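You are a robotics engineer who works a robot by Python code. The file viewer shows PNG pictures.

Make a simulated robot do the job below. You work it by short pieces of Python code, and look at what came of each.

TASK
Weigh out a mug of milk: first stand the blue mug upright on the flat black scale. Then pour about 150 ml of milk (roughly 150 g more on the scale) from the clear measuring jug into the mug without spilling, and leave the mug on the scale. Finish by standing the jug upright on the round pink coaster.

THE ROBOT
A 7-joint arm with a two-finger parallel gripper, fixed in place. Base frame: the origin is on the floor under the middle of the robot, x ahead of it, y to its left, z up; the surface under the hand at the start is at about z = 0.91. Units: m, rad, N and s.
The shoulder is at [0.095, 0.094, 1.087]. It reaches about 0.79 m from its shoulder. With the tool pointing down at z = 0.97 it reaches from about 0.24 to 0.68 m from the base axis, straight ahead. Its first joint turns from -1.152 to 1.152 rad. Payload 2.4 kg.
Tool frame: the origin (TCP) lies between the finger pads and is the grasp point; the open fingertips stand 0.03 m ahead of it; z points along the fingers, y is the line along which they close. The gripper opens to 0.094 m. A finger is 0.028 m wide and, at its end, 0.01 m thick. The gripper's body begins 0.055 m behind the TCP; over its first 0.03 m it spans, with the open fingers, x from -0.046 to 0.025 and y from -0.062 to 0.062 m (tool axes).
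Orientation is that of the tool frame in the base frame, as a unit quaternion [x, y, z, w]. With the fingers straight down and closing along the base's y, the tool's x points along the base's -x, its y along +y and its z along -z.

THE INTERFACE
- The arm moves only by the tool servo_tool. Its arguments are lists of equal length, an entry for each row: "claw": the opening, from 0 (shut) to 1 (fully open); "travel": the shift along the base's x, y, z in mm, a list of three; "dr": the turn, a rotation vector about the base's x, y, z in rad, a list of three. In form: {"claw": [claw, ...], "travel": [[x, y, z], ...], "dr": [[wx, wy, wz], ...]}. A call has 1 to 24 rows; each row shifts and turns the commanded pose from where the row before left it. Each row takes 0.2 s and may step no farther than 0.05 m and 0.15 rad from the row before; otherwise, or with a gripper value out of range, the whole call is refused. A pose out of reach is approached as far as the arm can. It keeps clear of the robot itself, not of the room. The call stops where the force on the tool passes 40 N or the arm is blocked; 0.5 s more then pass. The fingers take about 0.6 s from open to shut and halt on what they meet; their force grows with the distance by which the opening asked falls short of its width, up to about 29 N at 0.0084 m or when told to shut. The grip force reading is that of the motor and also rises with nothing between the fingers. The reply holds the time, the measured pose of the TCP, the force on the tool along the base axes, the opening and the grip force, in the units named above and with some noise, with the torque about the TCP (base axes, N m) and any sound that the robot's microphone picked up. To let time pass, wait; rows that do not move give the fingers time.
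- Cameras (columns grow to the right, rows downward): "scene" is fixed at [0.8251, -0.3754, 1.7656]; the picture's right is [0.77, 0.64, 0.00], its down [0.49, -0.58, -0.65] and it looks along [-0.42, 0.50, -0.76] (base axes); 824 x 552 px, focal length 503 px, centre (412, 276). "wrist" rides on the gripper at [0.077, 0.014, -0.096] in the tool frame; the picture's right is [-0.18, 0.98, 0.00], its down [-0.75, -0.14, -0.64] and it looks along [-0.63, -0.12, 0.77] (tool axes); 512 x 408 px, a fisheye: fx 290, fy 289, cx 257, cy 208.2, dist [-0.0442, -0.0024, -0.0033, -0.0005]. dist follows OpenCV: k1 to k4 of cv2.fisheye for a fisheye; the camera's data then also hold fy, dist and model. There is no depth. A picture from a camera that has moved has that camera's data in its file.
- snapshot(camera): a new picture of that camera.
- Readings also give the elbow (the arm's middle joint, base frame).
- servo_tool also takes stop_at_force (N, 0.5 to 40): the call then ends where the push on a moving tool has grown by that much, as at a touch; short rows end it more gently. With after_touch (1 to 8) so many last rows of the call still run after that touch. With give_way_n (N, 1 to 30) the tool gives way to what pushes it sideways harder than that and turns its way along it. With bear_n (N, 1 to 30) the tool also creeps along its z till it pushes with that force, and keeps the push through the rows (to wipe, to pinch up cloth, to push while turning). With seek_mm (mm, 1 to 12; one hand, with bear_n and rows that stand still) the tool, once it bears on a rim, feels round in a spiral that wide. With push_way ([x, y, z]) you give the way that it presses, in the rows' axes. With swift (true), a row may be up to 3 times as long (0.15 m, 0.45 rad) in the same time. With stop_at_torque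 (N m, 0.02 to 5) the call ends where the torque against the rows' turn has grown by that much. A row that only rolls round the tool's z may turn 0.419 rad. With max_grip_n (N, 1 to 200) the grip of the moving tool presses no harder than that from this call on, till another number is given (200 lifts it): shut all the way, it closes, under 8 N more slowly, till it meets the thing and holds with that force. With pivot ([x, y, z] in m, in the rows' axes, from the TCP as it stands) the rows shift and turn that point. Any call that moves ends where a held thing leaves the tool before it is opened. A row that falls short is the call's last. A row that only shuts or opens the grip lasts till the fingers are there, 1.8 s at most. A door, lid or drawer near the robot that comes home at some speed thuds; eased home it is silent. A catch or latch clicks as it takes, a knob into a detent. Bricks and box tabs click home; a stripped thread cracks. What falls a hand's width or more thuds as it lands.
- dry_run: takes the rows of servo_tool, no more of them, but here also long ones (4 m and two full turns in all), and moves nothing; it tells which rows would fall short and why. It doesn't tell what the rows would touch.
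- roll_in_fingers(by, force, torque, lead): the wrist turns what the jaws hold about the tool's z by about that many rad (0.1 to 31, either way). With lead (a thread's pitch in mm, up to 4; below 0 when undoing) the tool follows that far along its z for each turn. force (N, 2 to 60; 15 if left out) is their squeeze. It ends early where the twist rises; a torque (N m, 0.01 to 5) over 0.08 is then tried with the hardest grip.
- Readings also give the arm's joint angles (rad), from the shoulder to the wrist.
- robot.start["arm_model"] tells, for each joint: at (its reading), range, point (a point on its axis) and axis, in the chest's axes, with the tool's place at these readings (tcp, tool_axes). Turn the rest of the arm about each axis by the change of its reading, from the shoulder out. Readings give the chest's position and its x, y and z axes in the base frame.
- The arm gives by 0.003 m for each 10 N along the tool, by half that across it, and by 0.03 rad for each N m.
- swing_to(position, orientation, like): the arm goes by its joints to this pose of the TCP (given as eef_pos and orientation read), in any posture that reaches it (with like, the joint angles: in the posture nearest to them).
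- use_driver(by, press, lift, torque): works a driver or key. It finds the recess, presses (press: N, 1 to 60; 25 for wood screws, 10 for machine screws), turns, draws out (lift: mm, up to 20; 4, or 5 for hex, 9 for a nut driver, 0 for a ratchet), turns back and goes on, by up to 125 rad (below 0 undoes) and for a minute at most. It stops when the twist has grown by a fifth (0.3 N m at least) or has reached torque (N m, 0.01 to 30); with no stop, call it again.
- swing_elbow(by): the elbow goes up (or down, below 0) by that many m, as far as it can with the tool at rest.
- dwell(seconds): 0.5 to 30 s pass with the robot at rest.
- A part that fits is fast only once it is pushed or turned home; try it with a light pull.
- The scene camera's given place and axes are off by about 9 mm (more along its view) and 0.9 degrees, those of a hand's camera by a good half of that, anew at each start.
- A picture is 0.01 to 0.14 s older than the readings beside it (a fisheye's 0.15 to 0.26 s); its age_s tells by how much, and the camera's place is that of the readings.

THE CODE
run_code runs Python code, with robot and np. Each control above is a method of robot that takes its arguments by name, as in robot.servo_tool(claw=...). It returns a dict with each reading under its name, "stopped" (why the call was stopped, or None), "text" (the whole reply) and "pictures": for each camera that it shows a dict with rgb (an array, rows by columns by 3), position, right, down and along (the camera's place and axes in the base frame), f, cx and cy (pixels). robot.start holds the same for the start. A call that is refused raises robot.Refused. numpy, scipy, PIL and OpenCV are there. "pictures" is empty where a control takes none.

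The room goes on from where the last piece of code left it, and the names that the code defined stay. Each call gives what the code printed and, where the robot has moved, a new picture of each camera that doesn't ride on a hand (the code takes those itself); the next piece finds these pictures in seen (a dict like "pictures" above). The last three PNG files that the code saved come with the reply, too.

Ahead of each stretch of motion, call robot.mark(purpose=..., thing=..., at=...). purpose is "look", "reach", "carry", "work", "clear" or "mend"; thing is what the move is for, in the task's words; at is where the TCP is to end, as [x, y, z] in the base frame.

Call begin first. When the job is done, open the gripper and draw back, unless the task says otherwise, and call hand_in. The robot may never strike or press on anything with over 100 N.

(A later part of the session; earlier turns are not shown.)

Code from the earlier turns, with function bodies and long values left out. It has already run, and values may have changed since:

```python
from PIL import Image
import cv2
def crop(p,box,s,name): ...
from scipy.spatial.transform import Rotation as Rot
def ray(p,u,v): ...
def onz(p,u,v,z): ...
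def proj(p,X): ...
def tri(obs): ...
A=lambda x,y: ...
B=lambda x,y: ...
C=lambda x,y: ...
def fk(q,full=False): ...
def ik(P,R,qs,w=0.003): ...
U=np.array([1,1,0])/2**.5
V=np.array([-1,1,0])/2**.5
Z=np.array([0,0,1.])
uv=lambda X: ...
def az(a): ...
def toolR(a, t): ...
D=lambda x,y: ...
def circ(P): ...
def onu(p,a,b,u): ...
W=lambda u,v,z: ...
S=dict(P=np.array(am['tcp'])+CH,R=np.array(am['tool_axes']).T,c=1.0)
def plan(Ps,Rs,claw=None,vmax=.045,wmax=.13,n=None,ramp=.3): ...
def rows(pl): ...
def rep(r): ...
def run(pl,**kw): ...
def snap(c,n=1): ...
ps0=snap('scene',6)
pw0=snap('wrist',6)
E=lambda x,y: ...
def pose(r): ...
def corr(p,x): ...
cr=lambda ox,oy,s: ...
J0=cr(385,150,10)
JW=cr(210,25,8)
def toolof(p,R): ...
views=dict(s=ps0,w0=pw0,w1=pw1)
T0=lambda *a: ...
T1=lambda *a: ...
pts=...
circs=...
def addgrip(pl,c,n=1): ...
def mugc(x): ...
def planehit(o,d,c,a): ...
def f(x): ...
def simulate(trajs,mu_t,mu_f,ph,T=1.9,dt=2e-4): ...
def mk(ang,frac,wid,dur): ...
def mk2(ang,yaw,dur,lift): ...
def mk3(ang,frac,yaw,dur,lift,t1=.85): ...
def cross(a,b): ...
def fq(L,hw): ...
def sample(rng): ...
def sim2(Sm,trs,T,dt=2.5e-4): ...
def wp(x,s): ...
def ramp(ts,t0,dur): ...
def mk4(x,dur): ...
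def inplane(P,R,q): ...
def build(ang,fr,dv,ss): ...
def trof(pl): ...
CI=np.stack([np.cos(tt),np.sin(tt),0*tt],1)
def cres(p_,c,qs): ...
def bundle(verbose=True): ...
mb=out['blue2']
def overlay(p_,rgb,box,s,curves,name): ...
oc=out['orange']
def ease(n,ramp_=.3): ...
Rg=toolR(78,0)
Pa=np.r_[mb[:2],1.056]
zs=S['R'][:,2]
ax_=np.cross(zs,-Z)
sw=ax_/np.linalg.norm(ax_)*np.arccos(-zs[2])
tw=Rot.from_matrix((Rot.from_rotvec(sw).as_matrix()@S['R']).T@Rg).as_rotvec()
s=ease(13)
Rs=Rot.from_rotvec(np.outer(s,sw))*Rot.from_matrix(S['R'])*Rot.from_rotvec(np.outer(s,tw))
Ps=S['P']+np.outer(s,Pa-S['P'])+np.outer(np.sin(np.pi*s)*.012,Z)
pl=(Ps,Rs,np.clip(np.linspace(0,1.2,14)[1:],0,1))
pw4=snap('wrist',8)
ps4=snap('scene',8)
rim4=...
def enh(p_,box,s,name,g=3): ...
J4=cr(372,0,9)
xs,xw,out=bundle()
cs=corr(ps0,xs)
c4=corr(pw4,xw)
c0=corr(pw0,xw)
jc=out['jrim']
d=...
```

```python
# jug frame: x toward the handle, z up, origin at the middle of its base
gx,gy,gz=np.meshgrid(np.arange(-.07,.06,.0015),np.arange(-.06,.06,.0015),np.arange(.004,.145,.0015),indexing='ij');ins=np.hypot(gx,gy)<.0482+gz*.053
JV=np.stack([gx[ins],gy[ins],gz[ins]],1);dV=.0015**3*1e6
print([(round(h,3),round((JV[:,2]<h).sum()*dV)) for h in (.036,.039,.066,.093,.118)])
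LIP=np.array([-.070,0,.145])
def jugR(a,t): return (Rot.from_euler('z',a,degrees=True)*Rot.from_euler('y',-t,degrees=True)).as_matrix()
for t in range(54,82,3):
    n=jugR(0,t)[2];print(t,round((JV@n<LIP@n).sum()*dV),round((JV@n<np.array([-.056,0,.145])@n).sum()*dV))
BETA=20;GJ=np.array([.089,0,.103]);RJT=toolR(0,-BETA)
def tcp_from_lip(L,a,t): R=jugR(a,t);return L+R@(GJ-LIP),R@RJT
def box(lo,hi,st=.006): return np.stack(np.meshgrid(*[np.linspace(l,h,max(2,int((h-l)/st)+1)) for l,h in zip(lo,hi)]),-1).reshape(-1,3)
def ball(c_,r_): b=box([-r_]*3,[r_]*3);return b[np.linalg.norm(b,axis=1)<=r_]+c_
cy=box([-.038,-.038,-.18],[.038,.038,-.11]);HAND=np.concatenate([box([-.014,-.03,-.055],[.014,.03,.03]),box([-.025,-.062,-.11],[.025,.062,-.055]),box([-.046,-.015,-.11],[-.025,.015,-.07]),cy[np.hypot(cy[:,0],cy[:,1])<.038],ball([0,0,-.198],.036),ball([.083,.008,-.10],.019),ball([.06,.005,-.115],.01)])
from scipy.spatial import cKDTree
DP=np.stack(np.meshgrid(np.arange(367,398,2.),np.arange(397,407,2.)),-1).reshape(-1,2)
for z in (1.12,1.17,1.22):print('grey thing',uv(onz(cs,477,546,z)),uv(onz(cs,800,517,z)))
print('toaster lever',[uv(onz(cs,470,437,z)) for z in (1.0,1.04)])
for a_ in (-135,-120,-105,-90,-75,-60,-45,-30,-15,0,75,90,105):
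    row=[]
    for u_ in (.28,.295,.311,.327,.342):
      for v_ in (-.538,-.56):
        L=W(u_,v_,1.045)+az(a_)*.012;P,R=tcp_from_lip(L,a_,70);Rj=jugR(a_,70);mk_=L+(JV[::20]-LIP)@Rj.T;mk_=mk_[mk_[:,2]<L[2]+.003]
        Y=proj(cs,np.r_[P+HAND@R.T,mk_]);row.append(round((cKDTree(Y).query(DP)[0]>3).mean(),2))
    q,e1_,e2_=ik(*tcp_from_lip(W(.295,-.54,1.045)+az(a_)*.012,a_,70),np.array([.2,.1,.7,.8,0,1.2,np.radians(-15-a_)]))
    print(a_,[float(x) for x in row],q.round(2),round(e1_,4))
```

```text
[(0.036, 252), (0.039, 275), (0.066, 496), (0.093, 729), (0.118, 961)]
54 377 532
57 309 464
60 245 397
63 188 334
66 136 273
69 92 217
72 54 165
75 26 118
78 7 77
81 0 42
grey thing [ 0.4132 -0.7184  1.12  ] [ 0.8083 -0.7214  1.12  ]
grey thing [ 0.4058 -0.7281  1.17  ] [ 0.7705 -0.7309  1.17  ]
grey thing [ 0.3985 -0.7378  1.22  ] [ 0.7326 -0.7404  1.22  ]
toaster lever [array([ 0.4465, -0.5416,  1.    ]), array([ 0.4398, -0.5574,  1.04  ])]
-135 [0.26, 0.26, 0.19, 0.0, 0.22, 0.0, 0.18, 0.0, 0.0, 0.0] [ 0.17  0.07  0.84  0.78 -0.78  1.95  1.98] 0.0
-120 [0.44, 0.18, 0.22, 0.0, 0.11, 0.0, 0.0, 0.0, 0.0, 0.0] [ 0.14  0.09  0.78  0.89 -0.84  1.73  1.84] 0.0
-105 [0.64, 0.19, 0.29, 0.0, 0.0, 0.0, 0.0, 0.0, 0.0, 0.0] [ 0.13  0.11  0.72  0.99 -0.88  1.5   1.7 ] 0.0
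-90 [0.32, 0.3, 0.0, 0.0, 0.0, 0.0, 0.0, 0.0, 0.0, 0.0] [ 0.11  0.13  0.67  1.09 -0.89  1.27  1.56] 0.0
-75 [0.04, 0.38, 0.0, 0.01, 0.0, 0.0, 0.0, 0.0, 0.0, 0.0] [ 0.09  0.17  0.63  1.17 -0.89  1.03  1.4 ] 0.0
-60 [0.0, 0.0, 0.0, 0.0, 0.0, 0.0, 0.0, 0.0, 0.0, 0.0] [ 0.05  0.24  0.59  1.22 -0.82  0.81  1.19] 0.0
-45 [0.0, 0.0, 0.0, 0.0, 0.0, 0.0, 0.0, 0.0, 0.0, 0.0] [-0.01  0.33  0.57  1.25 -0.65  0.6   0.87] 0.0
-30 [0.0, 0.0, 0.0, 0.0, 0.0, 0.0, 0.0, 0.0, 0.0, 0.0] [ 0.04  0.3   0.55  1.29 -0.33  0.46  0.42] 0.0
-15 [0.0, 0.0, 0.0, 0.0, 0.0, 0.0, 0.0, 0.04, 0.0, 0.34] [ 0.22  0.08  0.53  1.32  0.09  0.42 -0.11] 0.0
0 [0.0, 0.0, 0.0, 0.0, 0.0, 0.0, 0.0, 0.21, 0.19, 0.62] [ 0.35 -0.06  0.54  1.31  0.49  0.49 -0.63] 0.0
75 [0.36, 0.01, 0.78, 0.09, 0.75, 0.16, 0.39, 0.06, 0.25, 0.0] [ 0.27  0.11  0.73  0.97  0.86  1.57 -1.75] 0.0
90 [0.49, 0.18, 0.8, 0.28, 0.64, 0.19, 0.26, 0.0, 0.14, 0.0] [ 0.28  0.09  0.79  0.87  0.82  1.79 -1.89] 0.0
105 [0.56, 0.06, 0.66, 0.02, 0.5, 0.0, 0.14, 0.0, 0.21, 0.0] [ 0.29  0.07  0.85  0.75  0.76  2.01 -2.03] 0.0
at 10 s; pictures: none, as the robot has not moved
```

```python
DP=np.stack(np.meshgrid(np.arange(375,398,2.),np.arange(397,407,2.)),-1).reshape(-1,2)
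UVZ=np.stack([U,V,Z]);JS=np.concatenate([CI[::5]*(.0505+h*.053)+Z*h for h in np.linspace(0,.145,15)]+[np.array([[.098,0,h] for h in np.linspace(.035,.135,8)]),LIP[None]])
def dbox(X,lo,hi): return np.linalg.norm(X-np.clip(X,lo,hi),axis=1).min()
def dcyl(X,c_,r_,zt): return np.hypot(np.maximum(np.hypot(X[:,0]-c_[0],X[:,1]-c_[1])-r_,0),np.maximum(X[:,2]-zt,0)).min()
def clear(Xw):
    X=Xw@UVZ.T
    return dict(toaster=min(dbox(X,[.46,-.65,0],[.76,-.47,1.11]),dbox(X,[.438,-.57,0],[.5,-.525,1.05])),oven=dbox(X,[.39,-1.2,0],[.8,-.718,1.23]),kettle=min(dcyl(X,(.607,-.268),.08,1.165),dcyl(X,(.65,-.2),.02,1.13),dbox(X,[.48,-.28,0],[.55,-.25,.96]),dbox(X,[.53,-.40,0],[.58,-.3,1.13])),teapot=min(dcyl(X,(.325,-.257),.066,1.03),dbox(X,[.315,-.365,0],[.345,-.148,1.015])),orange=dcyl(X,(.636,.094),.042,1.005))
res=[]
for BETA in (20,30,38):
  for flip in (0,1):
    RJT=toolR(0,-BETA)@Rot.from_euler('z',np.pi*flip).as_matrix()
    for a_ in (-135,-120,-105,-90,0,15,60,70,80,90,100):
      if flip and a_>0: continue
      best=[]
      for u_ in (.285,.298,.311,.324,.337):
        for v_ in (-.535,-.55):
          vis=[]
          for t in (64,70,75):
            L=W(u_,v_,1.045)+az(a_)*.012;P,R=tcp_from_lip(L,a_,t);Rj=jugR(a_,t);mk_=L+(JV[::60]-LIP)@Rj.T;mk_=mk_[mk_[:,2]<L[2]+.003]
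            Y=proj(cs,np.r_[P+HAND@R.T,mk_]);vis.append(float(round((cKDTree(Y).query(DP)[0]>3).mean(),2)))
          cl=clear(L+(JS-LIP)@jugR(a_,68).T);k=min(cl,key=cl.get);best.append((round(np.mean(vis),2),round(cl[k],3),k,u_,v_,vis))
      best.sort(reverse=True);print(BETA,flip,a_,' | '.join(' '.join(str(y) for y in x[1:]) for x in best[:3]))
```

```text
20 0 -135 0.149 teapot 0.285 -0.535 [0.78, 0.27, 0.02] | 0.126 toaster 0.324 -0.535 [0.55, 0.35, 0.0] | 0.161 teapot 0.285 -0.55 [0.58, 0.1, 0.0]
20 0 -120 0.16 teapot 0.285 -0.535 [0.82, 0.58, 0.38] | 0.152 toaster 0.298 -0.535 [0.48, 0.47, 0.13] | 0.161 oven 0.285 -0.55 [0.53, 0.07, 0.0]
20 0 -105 0.154 toaster 0.285 -0.535 [0.9, 0.77, 0.18] | 0.141 toaster 0.298 -0.535 [0.65, 0.3, 0.0] | 0.147 oven 0.285 -0.55 [0.52, 0.23, 0.12]
20 0 -90 0.142 toaster 0.285 -0.535 [0.95, 0.22, 0.03] | 0.135 oven 0.285 -0.55 [0.58, 0.45, 0.02] | 0.129 toaster 0.298 -0.535 [0.52, 0.0, 0.0]
20 0 0 0.0 toaster 0.337 -0.55 [0.78, 0.13, 0.0] | 0.0 toaster 0.337 -0.535 [0.58, 0.0, 0.0] | 0.0 toaster 0.324 -0.55 [0.3, 0.0, 0.0]
20 0 15 0.0 toaster 0.337 -0.535 [1.0, 0.32, 0.0] | 0.0 toaster 0.337 -0.55 [0.77, 0.52, 0.0] | 0.0 toaster 0.324 -0.535 [0.6, 0.0, 0.0]
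20 0 60 0.0 toaster 0.324 -0.535 [0.95, 0.92, 0.63] | 0.0 toaster 0.337 -0.535 [1.0, 0.75, 0.72] | 0.0 toaster 0.311 -0.535 [1.0, 0.78, 0.18]
20 0 70 0.0 toaster 0.324 -0.535 [0.92, 0.78, 0.87] | 0.0 toaster 0.311 -0.535 [0.98, 1.0, 0.48] | 0.0 toaster 0.337 -0.535 [0.9, 0.47, 0.48]
20 0 80 0.0 toaster 0.311 -0.535 [0.93, 0.97, 0.85] | 0.0 toaster 0.298 -0.535 [0.97, 0.98, 0.35] | 0.0 toaster 0.324 -0.535 [0.8, 0.63, 0.75]
20 0 90 0.008 toaster 0.311 -0.535 [0.9, 0.88, 1.0] | 0.018 toaster 0.298 -0.535 [0.87, 0.92, 0.78] | 0.0 toaster 0.324 -0.535 [0.7, 0.47, 0.63]
20 0 100 0.023 teapot 0.298 -0.535 [0.68, 0.93, 1.0] | 0.031 teapot 0.311 -0.535 [0.83, 0.77, 0.85] | 0.019 teapot 0.285 -0.535 [0.33, 0.78, 0.85]
20 1 -135 0.149 teapot 0.285 -0.535 [1.0, 1.0, 1.0] | 0.161 teapot 0.285 -0.55 [1.0, 1.0, 0.95] | 0.145 teapot 0.298 -0.535 [1.0, 1.0, 0.75]
20 1 -120 0.161 oven 0.285 -0.55 [1.0, 1.0, 0.88] | 0.16 teapot 0.285 -0.535 [1.0, 1.0, 0.73] | 0.152 oven 0.298 -0.55 [1.0, 0.95, 0.42]
20 1 -105 0.147 oven 0.285 -0.55 [1.0, 1.0, 0.47] | 0.154 toaster 0.285 -0.535 [1.0, 0.83, 0.18] | 0.138 oven 0.298 -0.55 [1.0, 0.65, 0.02]
20 1 -90 0.135 oven 0.285 -0.55 [1.0, 0.65, 0.02] | 0.142 toaster 0.285 -0.535 [1.0, 0.22, 0.03] | 0.126 oven 0.298 -0.55 [0.85, 0.17, 0.0]
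20 1 0 0.0 toaster 0.337 -0.55 [0.83, 0.13, 0.0] | 0.0 toaster 0.337 -0.535 [0.58, 0.0, 0.0] | 0.0 toaster 0.324 -0.55 [0.32, 0.0, 0.0]
30 0 -135 0.145 teapot 0.298 -0.535 [0.93, 0.85, 0.88] | 0.149 teapot 0.285 -0.535 [1.0, 0.85, 0.68] | 0.139 toaster 0.311 -0.535 [0.88, 0.93, 0.6]
30 0 -120 0.16 teapot 0.285 -0.535 [1.0, 1.0, 0.98] | 0.152 toaster 0.298 -0.535 [0.97, 1.0, 0.53] | 0.139 toaster 0.311 -0.535 [0.95, 0.72, 0.03]
30 0 -105 0.154 toaster 0.285 -0.535 [1.0, 1.0, 0.48] | 0.147 oven 0.285 -0.55 [0.83, 0.72, 0.58] | 0.141 toaster 0.298 -0.535 [1.0, 0.62, 0.07]
30 0 -90 0.135 oven 0.285 -0.55 [0.85, 0.87, 0.03] | 0.142 toaster 0.285 -0.535 [1.0, 0.48, 0.23] | 0.129 toaster 0.298 -0.535 [0.97, 0.0, 0.0]
30 0 0 0.0 toaster 0.337 -0.55 [1.0, 0.37, 0.0] | 0.0 toaster 0.337 -0.535 [0.9, 0.0, 0.0] | 0.0 toaster 0.324 -0.55 [0.68, 0.02, 0.0]
30 0 15 0.0 toaster 0.337 -0.55 [1.0, 0.88, 0.1] | 0.0 toaster 0.337 -0.535 [1.0, 0.55, 0.0] | 0.0 toaster 0.324 -0.55 [1.0, 0.4, 0.0]
30 0 60 0.0 toaster 0.337 -0.535 [1.0, 1.0, 1.0] | 0.0 toaster 0.324 -0.535 [1.0, 1.0, 1.0] | 0.0 toaster 0.311 -0.535 [1.0, 1.0, 0.62]
30 0 70 0.0 toaster 0.324 -0.535 [1.0, 1.0, 1.0] | 0.0 toaster 0.311 -0.535 [1.0, 1.0, 0.98] | 0.0 toaster 0.337 -0.535 [1.0, 1.0, 0.88]
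30 0 80 0.0 toaster 0.311 -0.535 [1.0, 1.0, 1.0] | 0.0 toaster 0.298 -0.535 [0.97, 1.0, 0.97] | 0.0 toaster 0.324 -0.535 [1.0, 0.97, 0.95]
30 0 90 0.008 toaster 0.311 -0.535 [1.0, 1.0, 1.0] | 0.018 toaster 0.298 -0.535 [0.87, 0.92, 1.0] | 0.0 toaster 0.324 -0.535 [1.0, 0.87, 0.78]
30 0 100 0.031 teapot 0.311 -0.535 [1.0, 0.97, 1.0] | 0.023 teapot 0.298 -0.535 [0.68, 0.93, 1.0] | 0.022 toaster 0.324 -0.535 [1.0, 0.68, 0.58]
30 1 -135 0.161 teapot 0.285 -0.55 [1.0, 1.0, 1.0] | 0.152 toaster 0.298 -0.55 [1.0, 1.0, 1.0] | 0.149 teapot 0.285 -0.535 [1.0, 1.0, 1.0]
30 1 -120 0.161 oven 0.285 -0.55 [1.0, 1.0, 1.0] | 0.16 teapot 0.285 -0.535 [1.0, 1.0, 0.98] | 0.152 oven 0.298 -0.55 [1.0, 1.0, 0.68]
30 1 -105 0.147 oven 0.285 -0.55 [1.0, 1.0, 0.67] | 0.154 toaster 0.285 -0.535 [1.0, 1.0, 0.48] | 0.138 oven 0.298 -0.55 [1.0, 0.95, 0.17]
30 1 -90 0.135 oven 0.285 -0.55 [1.0, 0.92, 0.03] | 0.142 toaster 0.285 -0.535 [1.0, 0.48, 0.23] | 0.126 oven 0.298 -0.55 [1.0, 0.42, 0.0]
30 1 0 0.0 toaster 0.337 -0.55 [1.0, 0.37, 0.0] | 0.0 toaster 0.337 -0.535 [0.9, 0.0, 0.0] | 0.0 toaster 0.324 -0.55 [0.68, 0.02, 0.0]
38 0 -135 0.149 teapot 0.285 -0.535 [1.0, 1.0, 1.0] | 0.145 teapot 0.298 -0.535 [1.0, 1.0, 1.0] | 0.139 toaster 0.311 -0.535 [1.0, 1.0, 0.95]
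38 0 -120 0.16 teapot 0.285 -0.535 [1.0, 1.0, 1.0] | 0.152 toaster 0.298 -0.535 [1.0, 1.0, 0.88] | 0.161 oven 0.285 -0.55 [1.0, 0.85, 0.87]
38 0 -105 0.147 oven 0.285 -0.55 [1.0, 0.98, 0.97] | 0.154 toaster 0.285 -0.535 [1.0, 1.0, 0.82] | 0.141 toaster 0.298 -0.535 [1.0, 0.97, 0.33]
38 0 -90 0.135 oven 0.285 -0.55 [0.98, 1.0, 0.27] | 0.142 toaster 0.285 -0.535 [1.0, 0.77, 0.43] | 0.126 oven 0.298 -0.55 [0.77, 0.78, 0.0]
38 0 0 0.0 toaster 0.337 -0.55 [1.0, 0.7, 0.0] | 0.0 toaster 0.337 -0.535 [1.0, 0.22, 0.0] | 0.0 toaster 0.324 -0.55 [0.98, 0.23, 0.0]
38 0 15 0.0 toaster 0.337 -0.55 [1.0, 1.0, 0.38] | 0.0 toaster 0.337 -0.535 [1.0, 0.88, 0.27] | 0.0 toaster 0.324 -0.55 [1.0, 0.73, 0.0]
38 0 60 0.0 toaster 0.337 -0.535 [1.0, 1.0, 1.0] | 0.0 toaster 0.324 -0.535 [1.0, 1.0, 1.0] | 0.0 toaster 0.324 -0.55 [1.0, 1.0, 1.0]
38 0 70 0.0 toaster 0.337 -0.535 [1.0, 1.0, 1.0] | 0.0 toaster 0.324 -0.535 [1.0, 1.0, 1.0] | 0.0 toaster 0.311 -0.535 [1.0, 1.0, 1.0]
38 0 80 0.0 toaster 0.324 -0.535 [1.0, 1.0, 1.0] | 0.0 toaster 0.311 -0.535 [1.0, 1.0, 1.0] | 0.0 toaster 0.311 -0.55 [1.0, 0.98, 1.0]
38 0 90 0.008 toaster 0.311 -0.535 [1.0, 1.0, 1.0] | 0.0 toaster 0.324 -0.535 [1.0, 1.0, 0.97] | 0.0 toaster 0.311 -0.55 [0.95, 0.95, 1.0]
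38 0 100 0.031 teapot 0.311 -0.535 [1.0, 1.0, 1.0] | 0.022 toaster 0.324 -0.535 [1.0, 1.0, 0.78] | 0.023 teapot 0.298 -0.535 [0.68, 0.93, 1.0]
38 1 -135 0.161 teapot 0.285 -0.55 [1.0, 1.0, 1.0] | 0.152 toaster 0.298 -0.55 [1.0, 1.0, 1.0] | 0.149 teapot 0.285 -0.535 [1.0, 1.0, 1.0]
38 1 -120 0.161 oven 0.285 -0.55 [1.0, 1.0, 1.0] | 0.16 teapot 0.285 -0.535 [1.0, 1.0, 1.0] | 0.152 oven 0.298 -0.55 [1.0, 1.0, 0.98]
38 1 -105 0.147 oven 0.285 -0.55 [1.0, 1.0, 0.97] | 0.154 toaster 0.285 -0.535 [1.0, 1.0, 0.82] | 0.138 oven 0.298 -0.55 [1.0, 1.0, 0.45]
38 1 -90 0.135 oven 0.285 -0.55 [1.0, 1.0, 0.27] | 0.142 toaster 0.285 -0.535 [1.0, 0.77, 0.43] | 0.126 oven 0.298 -0.55 [1.0, 0.78, 0.0]
38 1 0 0.0 toaster 0.337 -0.55 [1.0, 0.7, 0.0] | 0.0 toaster 0.337 -0.535 [1.0, 0.22, 0.0] | 0.0 toaster 0.324 -0.55 [0.98, 0.23, 0.0]
at 10 s; pictures: none, as the robot has not moved
```

```python
Pg=W(.6378,-.033,.982)
robot.mark(purpose='reach',thing='blue mug',at=Pg.tolist())
r5=run(addgrip(plan([Pg],[Rg],n=5),.68))
pw5=snap('wrist');pw5=snap('wrist',2);c5=corr(pw5,xw);mb=out['blue2']
overlay(c5,pw5['rgb'],(0,0,512,408),2,[mb[:3]+mb[3]*CI],'a.png')
```

```text
t 11.8 stop None uvz [ 0.6385 -0.0332  0.9822] err mm [0.6728 0.3418 0.2   ] rot err [-0.0003 -0.0028 -0.0003] 
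 F [0.3, 0.5, -0.1] T [0.01, 0.01, 0.04] w 0.0811 g 29.0 q [-0.649, -0.106, 0.937, 1.072, -0.002, 1.129, -0.606]
at 12 s; pictures: scene, a.png
```

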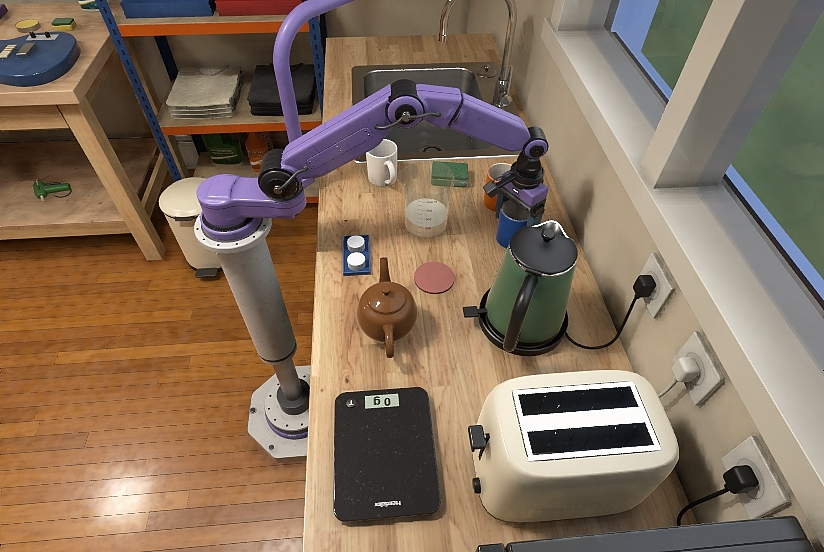

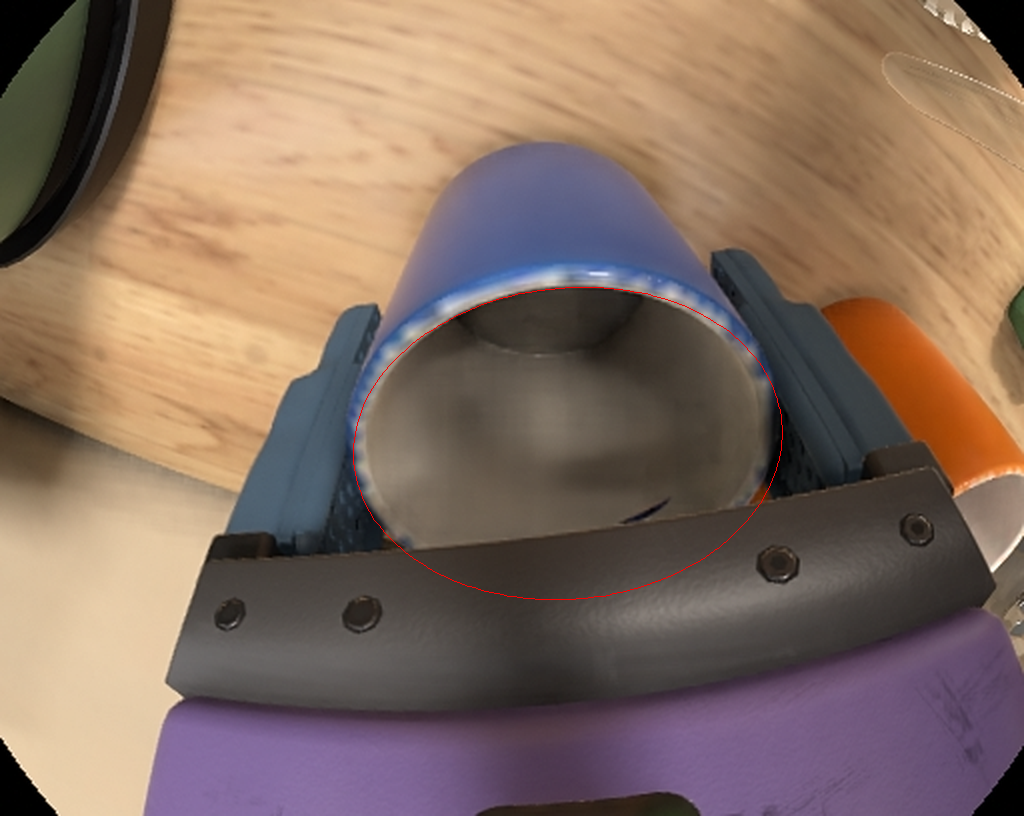

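```python
pw5=snap('wrist',6)
MUG=np.concatenate([CI[::8]*.042+Z*h for h in (-.022,.02,.072)]+[np.array([[-.067,.028,h] for h in (0,.04)])])
Pm=W(.310,-.537,1.004)
pl=plan([W(.622,-.040,1.065),W(.51,-.09,1.15),W(.395,-.23,1.155),W(.322,-.46,1.125),W(.310,-.532,1.06),Pm+Z*.012],[toolR(h,0) for h in (76,60,35,2,-8,-10)],n=22)
m_={}
for P_,R_ in zip(pl[0],pl[1].as_matrix()):
    X=P_+np.r_[HAND,MUG]@R_.T;cl=clear(X);cl['jug']=min(dcyl(X@UVZ.T,(.441,.032),.06,1.06),dbox(X@UVZ.T,[.49,.005,0],[.543,.04,1.05]))
    for k in cl:m_[k]=round(min(m_.get(k,9),cl[k]),3)
print(m_,np.linalg.norm(rows(pl)['travel'],axis=1).max(),np.linalg.norm(rows(pl)['dr'],axis=1).max())
d=robot.dry_run(**rows(pl));print(d['text']);assert 'every row' in d['text'] and min(m_.values())>.02
robot.mark(purpose='carry',thing='blue mug',at=Pm.tolist())
r6=run(pl)
if not r6['stopped']:
    pw6=snap('wrist');pw6=snap('wrist',3);c6=corr(pw6,xw)
    overlay(c6,pw6['rgb'],(0,0,512,408),3,[np.array([W(u_,v_,.932) for u_,v_ in [(.228,-.412),(.395,-.412),(.395,-.63),(.228,-.63),(.228,-.412)]])[i]*(1-np.linspace(0,1,20))[:,None]+np.array([W(u_,v_,.932) for u_,v_ in [(.228,-.412),(.395,-.412),(.395,-.63),(.228,-.63),(.228,-.412)]])[i+1]*np.linspace(0,1,20)[:,None] for i in range(4)],'a.png')
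```

```text
{'toaster': np.float64(0.06), 'oven': np.float64(0.143), 'kettle': np.float64(0.069), 'teapot': np.float64(0.043), 'orange': np.float64(0.037), 'jug': np.float64(0.031)} 52.759602205916316 0.13133515393083797
every row is in reach
Traceback (most recent call last):
  File "code26", line 13, in <module>
    r6=run(pl)
  File "code5", line 27, in run
    r=robot.servo_tool(**rows(pl),**kw)
Refused: row 7 steps farther than a row can; nothing moved
at 12 s; pictures: scene
```

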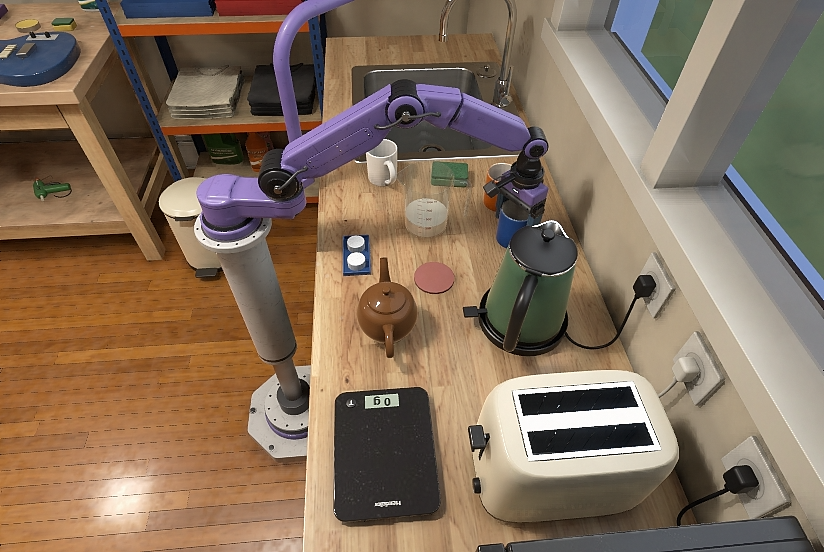

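```python
pl=plan([W(.622,-.040,1.065),W(.51,-.09,1.15),W(.395,-.23,1.155),W(.322,-.46,1.125),W(.310,-.532,1.06),Pm+Z*.012],[toolR(h,0) for h in (76,60,35,2,-8,-10)],n=24,ramp=.28)
robot.mark(purpose='carry',thing='blue mug',at=Pm.tolist())
r6=run(pl)
def poly(L): L=np.array(L);return np.concatenate([np.linspace(L[i],L[i+1],15) for i in range(len(L)-1)])
pw6=snap('wrist');pw6=snap('wrist',3);c6=corr(pw6,xw)
overlay(c6,pw6['rgb'],(0,0,512,408),3,[poly([W(u_,v_,.932) for u_,v_ in [(.228,-.412),(.395,-.412),(.395,-.63),(.228,-.63),(.228,-.412)]])],'a.png')
```

```text
t 16.9 stop None uvz [ 0.3102 -0.5358  1.016 ] err mm [-0.7194  1.0132  0.    ] rot err [-0.0036  0.0043 -0.0017] 
 F [-0.5, 0.0, -2.8] T [0.02, 0.04, 0.01] w 0.081 g 28.9 q [0.052, 0.264, 0.827, 1.155, -0.005, 1.161, -0.138]
at 17 s; pictures: scene, a.png
```

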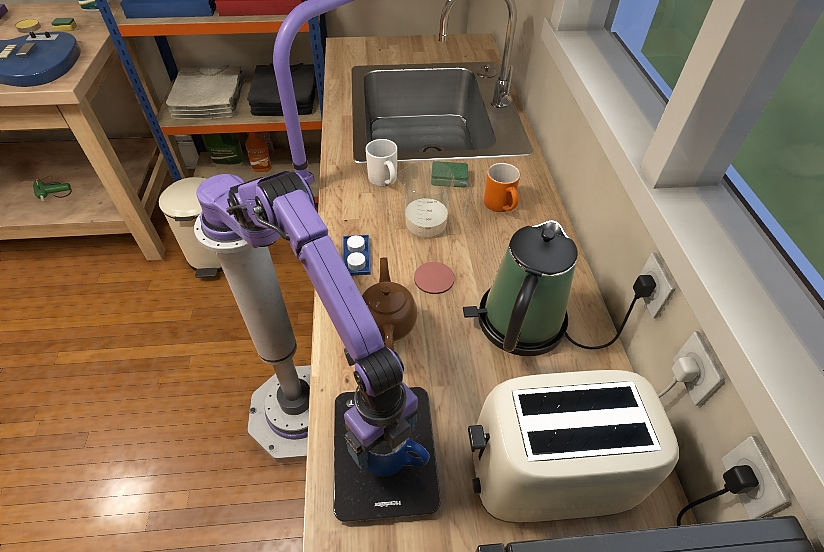

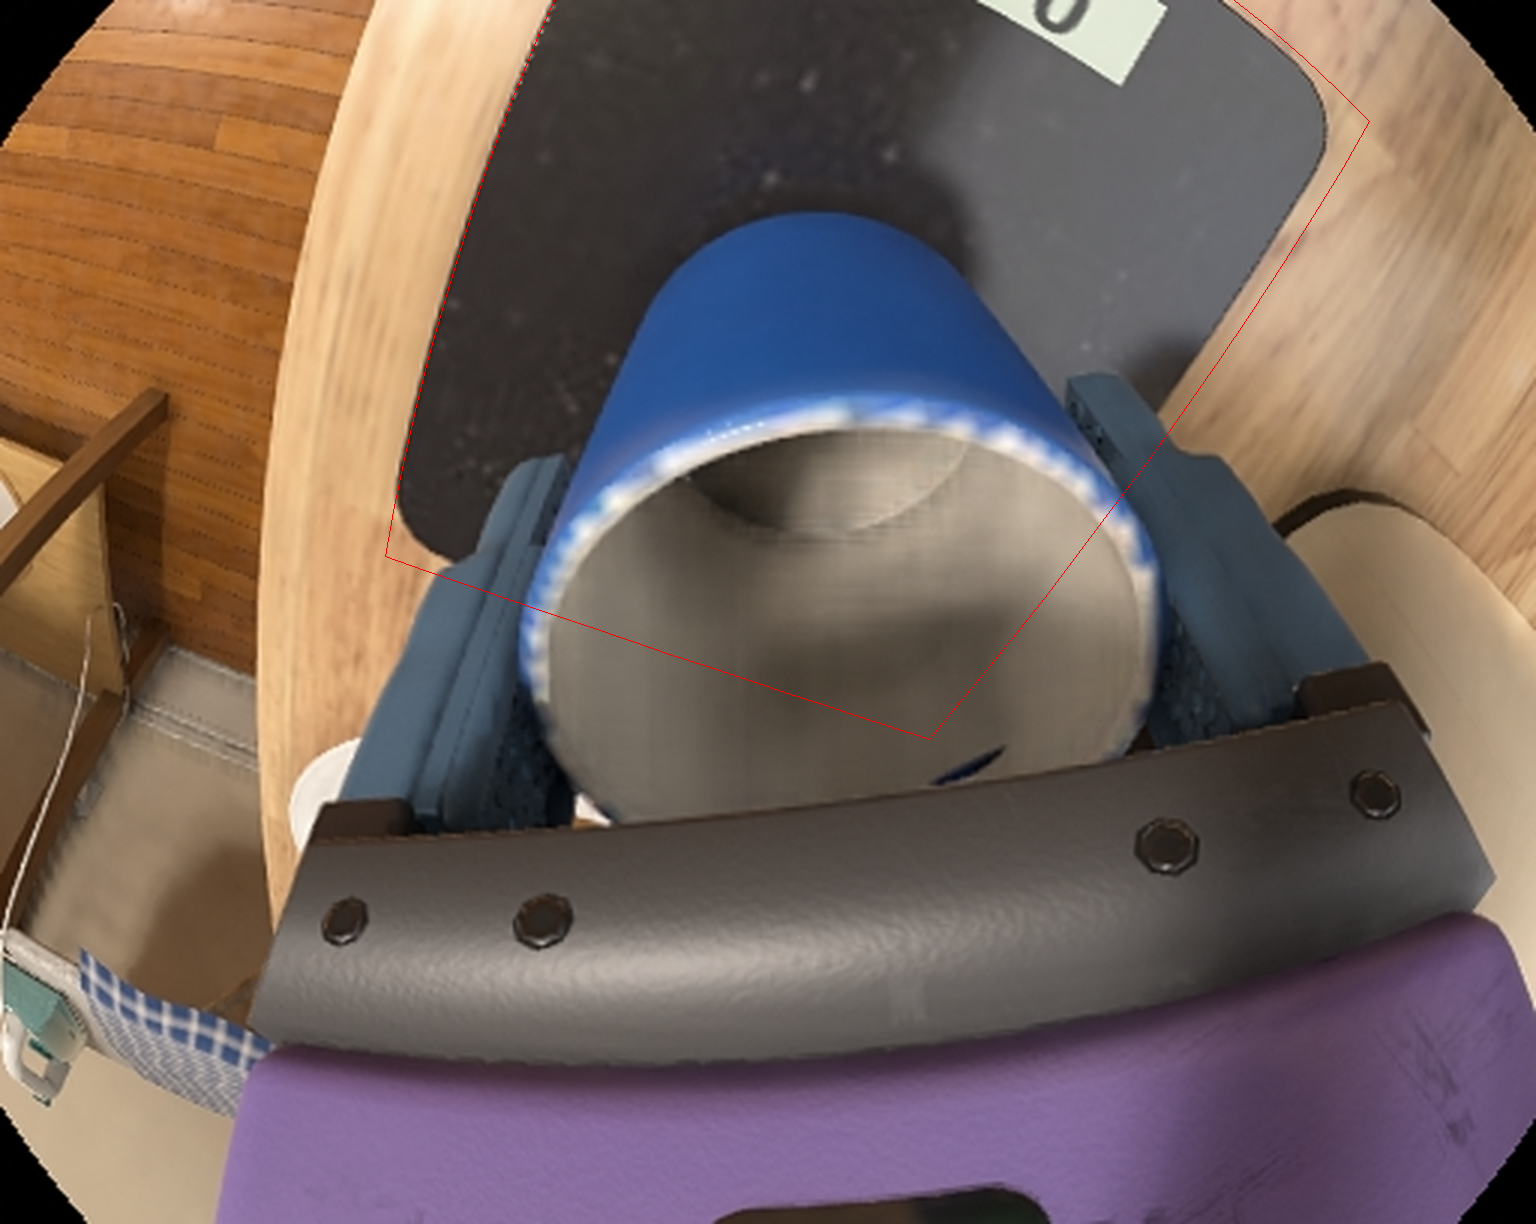

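```python
def line(dP,n):
    return S['P']+np.outer(np.linspace(0,1,n+1),dP),Rot.from_matrix(np.array([S['R']]*(n+1))),np.full(n,S['c'])
robot.mark(purpose='carry',thing='blue mug',at=Pm.tolist())
r7=run(line(-Z*.021,7),stop_at_force=2.5)
```

```text
time_s: 18.8
eef_pos: [0.5999, -0.158, 1.0021]
orientation: [0.088, 0.996, -0.002, -0.002]
contact_force: [0.7, -0.6, -3.2]
ft_torque: [-0.02, 0.02, -0.02]
width: 0.081
grasp_force: 29.0
joint angles: [0.052, 0.264, 0.853, 1.166, -0.003, 1.124, -0.138]
elbow: [0.3587, -0.0808, 1.2918]
joints allow a turn about the tool's z of: [3.142, -2.967]
chest position: [-0.0001, 0.0004, 1.1196]
chest axes: [[1.0, 0.0, 0.0], [0.0, 1.0, 0.0], [0.0, 0.0, 1.0]]
stopped in row 7: the force on the tool changed by as much as was asked; the commanded pose now lies on the row's line, as far along as the tool got
t 18.8 stop stopped in row 7: the force on the tool changed by as much as was asked; the commanded pose now lies on the row's line, as far along as the tool got uvz [ 0.3125 -0.5359  1.0021] err mm [0. 0. 0.] rot err [0. 0. 0.] 
 F [0.7, -0.6, -3.2] T [-0.02, 0.02, -0.02] w 0.081 g 29.0 q [0.052, 0.264, 0.853, 1.166, -0.003, 1.124, -0.138]
at 19 s; pictures: scene
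```

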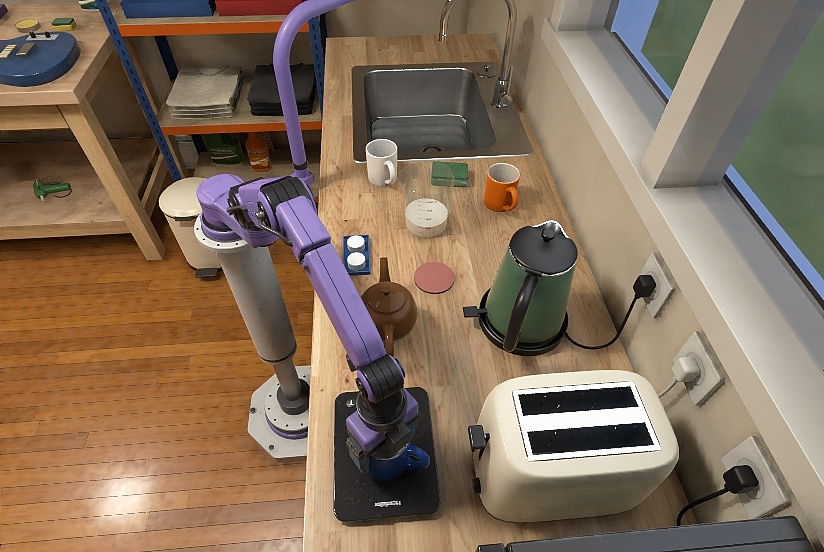

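```python
S['P']=np.r_[Pm[:2],1.002];S['R']=toolR(-10,0)
BETA=24;AJ=38.5;jc=out['jrim'];JB=np.r_[jc[:2],.91];Rj=toolR(AJ,-BETA);Ppre=JB+az(AJ)*.112+Z*.175
robot.mark(purpose='clear',thing='blue mug',at=(Pm+Z*.07).tolist())
pl=line(-Z*.001,1);r8=run(addgrip(pl,1.0))
pw8=snap('wrist');pw8=snap('wrist',2);crop(pw8,(0,0,512,408),2,'b.png')
assert r8['width']>.09
pl=plan([W(.310,-.537,1.065),W(.325,-.47,1.135),W(.40,-.25,1.16),W(.51,-.05,1.145),Ppre],[toolR(-10,0),toolR(-5,-2),toolR(14,-10),toolR(33,-20),Rj],ramp=.22)
n=len(pl[2]);pl=(pl[0],pl[1],np.interp(np.arange(n),[7,14],[1,.64]))
m_={}
for P_,R_ in zip(pl[0],pl[1].as_matrix()):
    X=P_+HAND@R_.T;cl=clear(X);cl['jug']=dcyl(X@UVZ.T,(.441,.032),.06,1.06)
    for k in cl:m_[k]=round(min(m_.get(k,9),cl[k]),3)
d=robot.dry_run(**rows(pl));print(n,m_,d['text']);assert 'every row' in d['text'] and min(m_.values())>.015
robot.mark(purpose='reach',thing='clear measuring jug',at=(JB+az(AJ)*.093+Z*.093).tolist())
r9=run(pl)
pw9=snap('wrist');pw9=snap('wrist',6);ps9=snap('scene',8);crop(pw9,(0,0,512,408),3,'a.png')
Image.fromarray(ps9['rgb']).crop((320,375,460,530)).rotate(180).resize((980,1085),Image.LANCZOS).save('c.png')
```

```text
t 19.5 stop None uvz [ 0.3111 -0.5351  0.9992] err mm [-0.6194  2.1132 -1.8   ] rot err [-0.0036  0.0043 -0.0017] 
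 F [-0.7, -0.3, -0.1] T [0.0, 0.04, 0.02] w 0.094 g 0.2 q [0.051, 0.265, 0.85, 1.175, -0.003, 1.117, -0.136]
21 {'toaster': np.float64(0.063), 'oven': np.float64(0.15), 'kettle': np.float64(0.071), 'teapot': np.float64(0.097), 'orange': np.float64(0.068), 'jug': np.float64(0.026)} every row is in reach
t 24.1 stop None uvz [0.5532 0.0206 1.0832] err mm [ 0.153  0.897 -1.8  ] rot err [-0.0017 -0.0056 -0.0022] 
 F [-0.2, 0.6, 0.1] T [0.0, 0.02, 0.01] w 0.0607 g 0.1 q [-0.688, -0.15, 0.82, 0.974, 0.065, 1.758, 0.168]
at 24 s; pictures: scene, b.png, a.png, c.png
```

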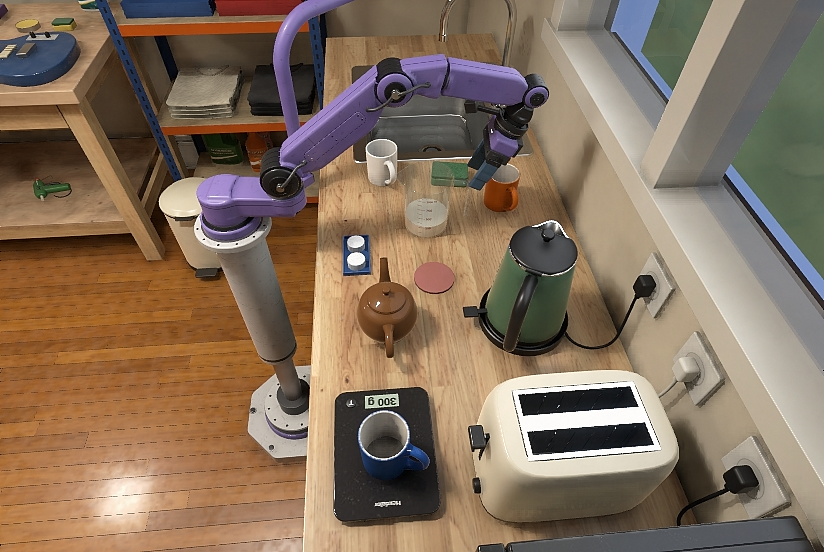

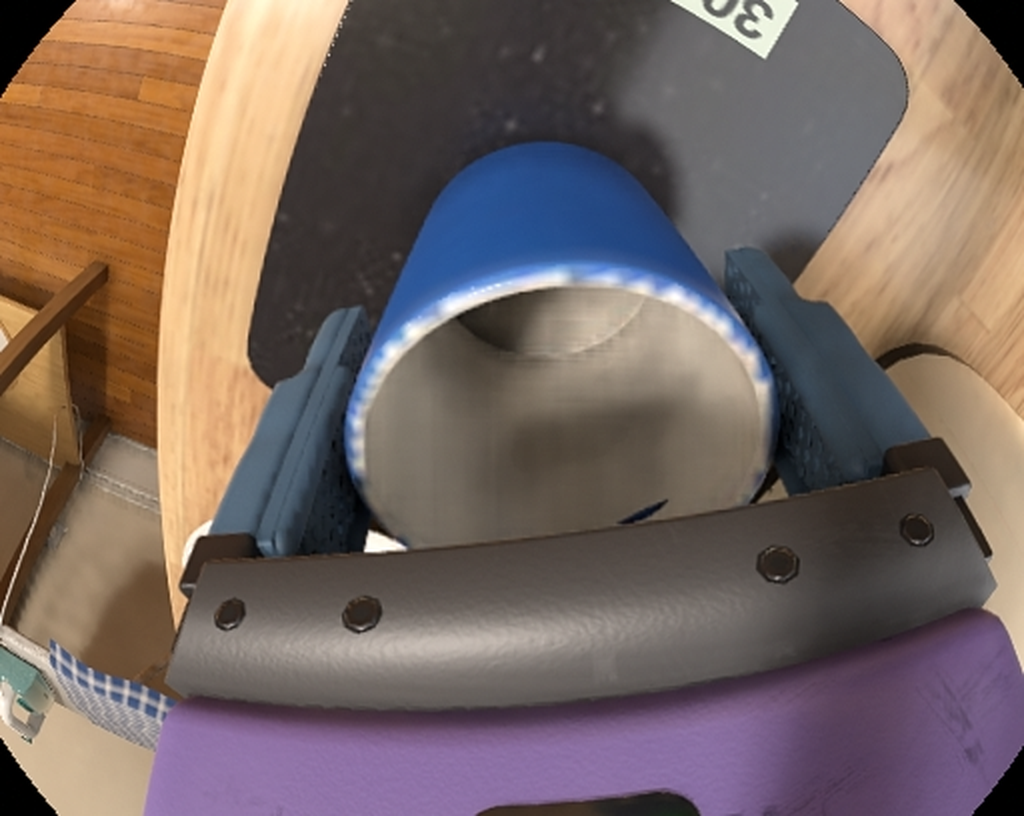

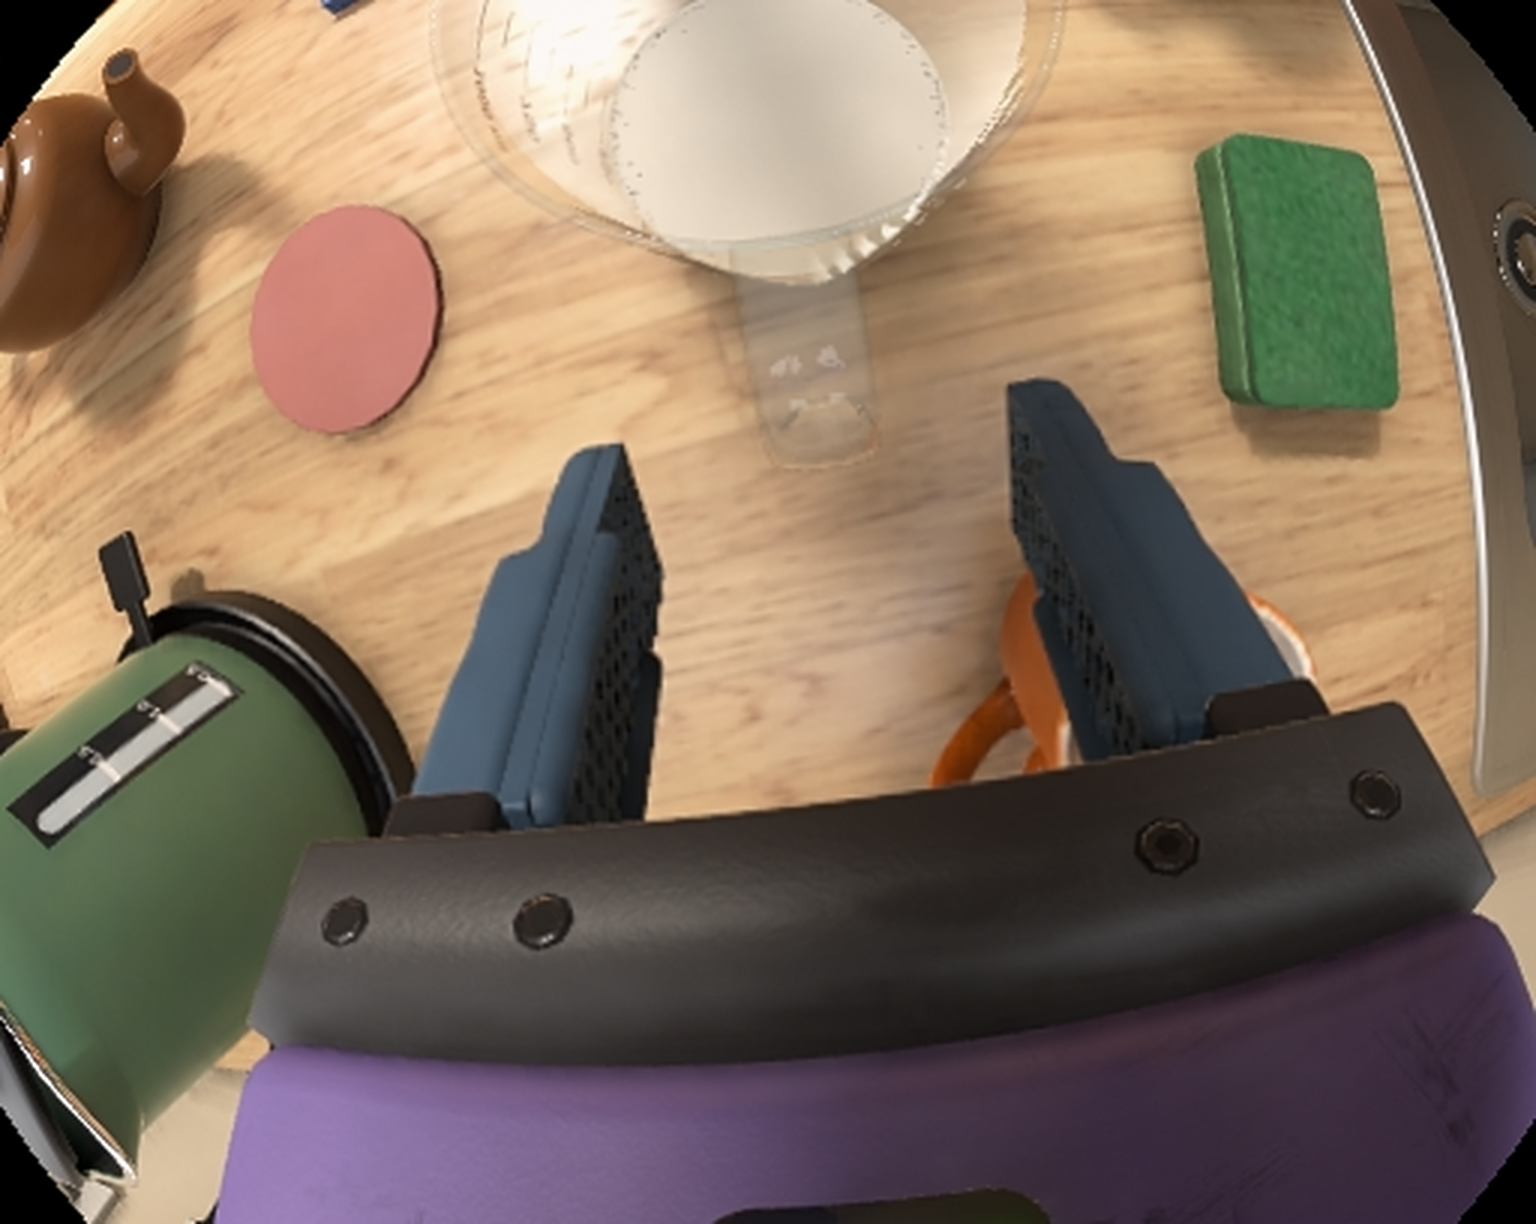

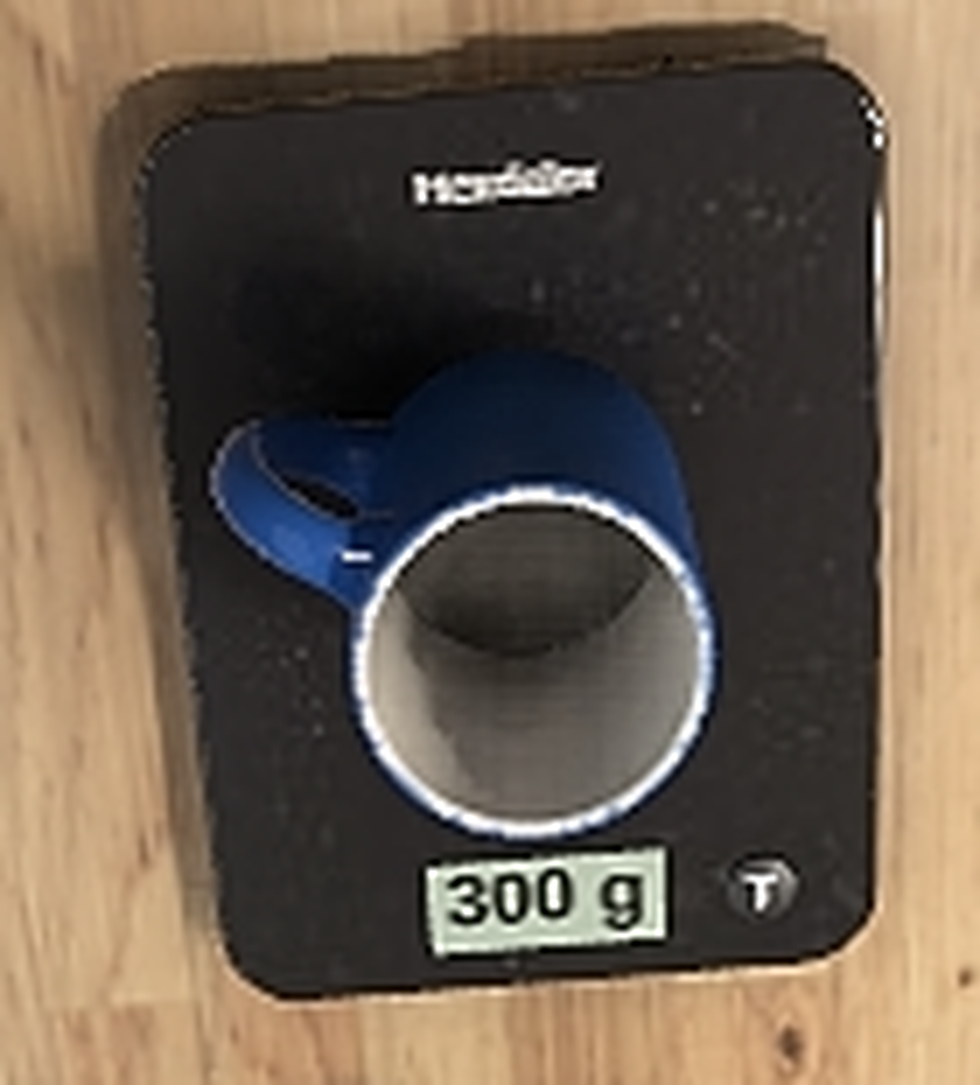

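```python
views['w9']=pw9;views['w8']=pw8
M9=lambda x,y:cr(320,375,7)(979-x,1084-y)
for k in circs: circs[k]=(out[k],circs[k][1])
circs['mug']=([*W(.31,-.534,1.025),.038],[('s',M9(*q)) for q in [(362,660),(395,560),(460,508),(535,493),(620,520),(685,585),(706,670),(680,760),(610,817),(530,831),(440,800),(382,738)]]+[('w8',C(*q)) for q in [(358,440),(380,362),(440,310),(520,280),(600,275),(680,293),(740,335),(768,400),(758,490),(375,505)]])
circs['coaster'][1].extend([('w9',E(*q)) for q in [(250,335),(270,262),(315,218),(365,206),(415,232),(437,300),(420,370),(380,418),(330,433),(275,405)]])
circs['jrim'][1].extend([('w9',E(*q)) for q in [(430,40),(450,125),(510,190),(590,230),(1010,140),(1050,75),(1066,10)]])
circs['milk'][1].extend([('w9',E(*q)) for q in [(610,130),(635,50),(635,215),(945,125),(920,50),(880,10)]])
pts['tsp'].append(('w9',E(120,66)));pts['lever'].append(('w9',E(123,570)))
pts['dc']=[('s',M9(424,868)),('w8',C(766,57))]
xs,xw,out=bundle();cs=corr(ps0,xs);c9=corr(pw9,xw);c4=corr(pw4,xw);c5=corr(pw5,xw);c0=corr(pw0,xw)
jc=out['jrim'];JB=np.r_[jc[:2],.91]
for q,z in [((733,262),1.042),((857,255),1.042),((752,385),1.04),((873,375),1.04),((765,445),1.03),((879,435),1.03),((823,467),1.028)]:
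    X=onz(c9,*E(*q),z)-JB;print(q,round(X@az(AJ),4),round(X@az(AJ+90),4))
def handle(AJ):
    cl=np.array([(.057,1.041),(.07,1.043),(.082,1.041),(.091,1.034),(.095,1.022),(.0955,1.0),(.0945,.97),(.093,.947)])
    return [np.array([JB+az(AJ)*r_+az(AJ+90)*y+Z*(z-.91) for r_,z in cl]) for y in (-.011,0,.011)]
overlay(c9,pw9['rgb'],(130,0,370,180),5,handle(AJ)+[jc[:3]+jc[3]*CI],'a.png')
overlay(c4,pw4['rgb'],(372,0,512,90),9,handle(AJ),'b.png')
overlay(cs,ps0['rgb'],(385,150,485,250),10,handle(AJ)+[jc[:3]+jc[3]*CI],'c.png')
```

```text
scene [ 0.0028 -0.0019  0.0014 -0.0051  0.0091 -0.0044] wrist [-0.0097  0.0031  0.0046  0.0064  0.0091 -0.001 ] rms 0.729754807566098 max 2.5115989449687057 160
t1 [0.2138 0.1693 0.9291] [ 0.2709 -0.0315  0.9291]
t2 [0.2521 0.1313 0.9294] [ 0.2711 -0.0854  0.9294]
lever [0.5366 0.1662 0.9463] [ 0.497  -0.2619  0.9463]
tare [ 0.4866 -0.1256  0.9285] [ 0.2553 -0.4329  0.9285]
mark [0.5416 0.5232 0.9927] [ 0.7529 -0.013   0.9927]
tsp [0.3448 0.1224 1.0032] [ 0.3303 -0.1573  1.0032]
spout [0.2344 0.2894 1.0581] [0.3703 0.0389 1.0581]
htip [0.3663 0.3838 0.9472] [0.5304 0.0124 0.9472]
dc [ 0.5552 -0.0725  0.926 ] [ 0.3414 -0.4439  0.926 ]
blue [0.5647 0.4986 1.005  0.0372] [ 0.7518 -0.0468  1.005 ]
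orange [0.3812 0.519  1.0019 0.0384] [0.6365 0.0974 1.0019]
coaster [0.4093 0.2138 0.9126 0.0444] [ 0.4406 -0.1382  0.9126]
blue2 [0.4734 0.4264 1.0047 0.0382] [ 0.6362 -0.0332  1.0047]
jrim [0.2867 0.3369 1.0524 0.0594] [0.4409 0.0355 1.0524]
milk [0.287  0.3367 0.9465 0.0504] [0.4411 0.0351 0.9465]
mug [ 0.5987 -0.1576  1.0221  0.0377] [ 0.3119 -0.5348  1.0221]
(733, 262) 0.0582 -0.0111
(857, 255) 0.0607 0.011
(752, 385) 0.0814 -0.0118
(873, 375) 0.083 0.0102
(765, 445) 0.0933 -0.0122
(879, 435) 0.0948 0.0099
(823, 467) 0.0996 -0.0019
at 24 s; pictures: a.png, b.png, c.png
```

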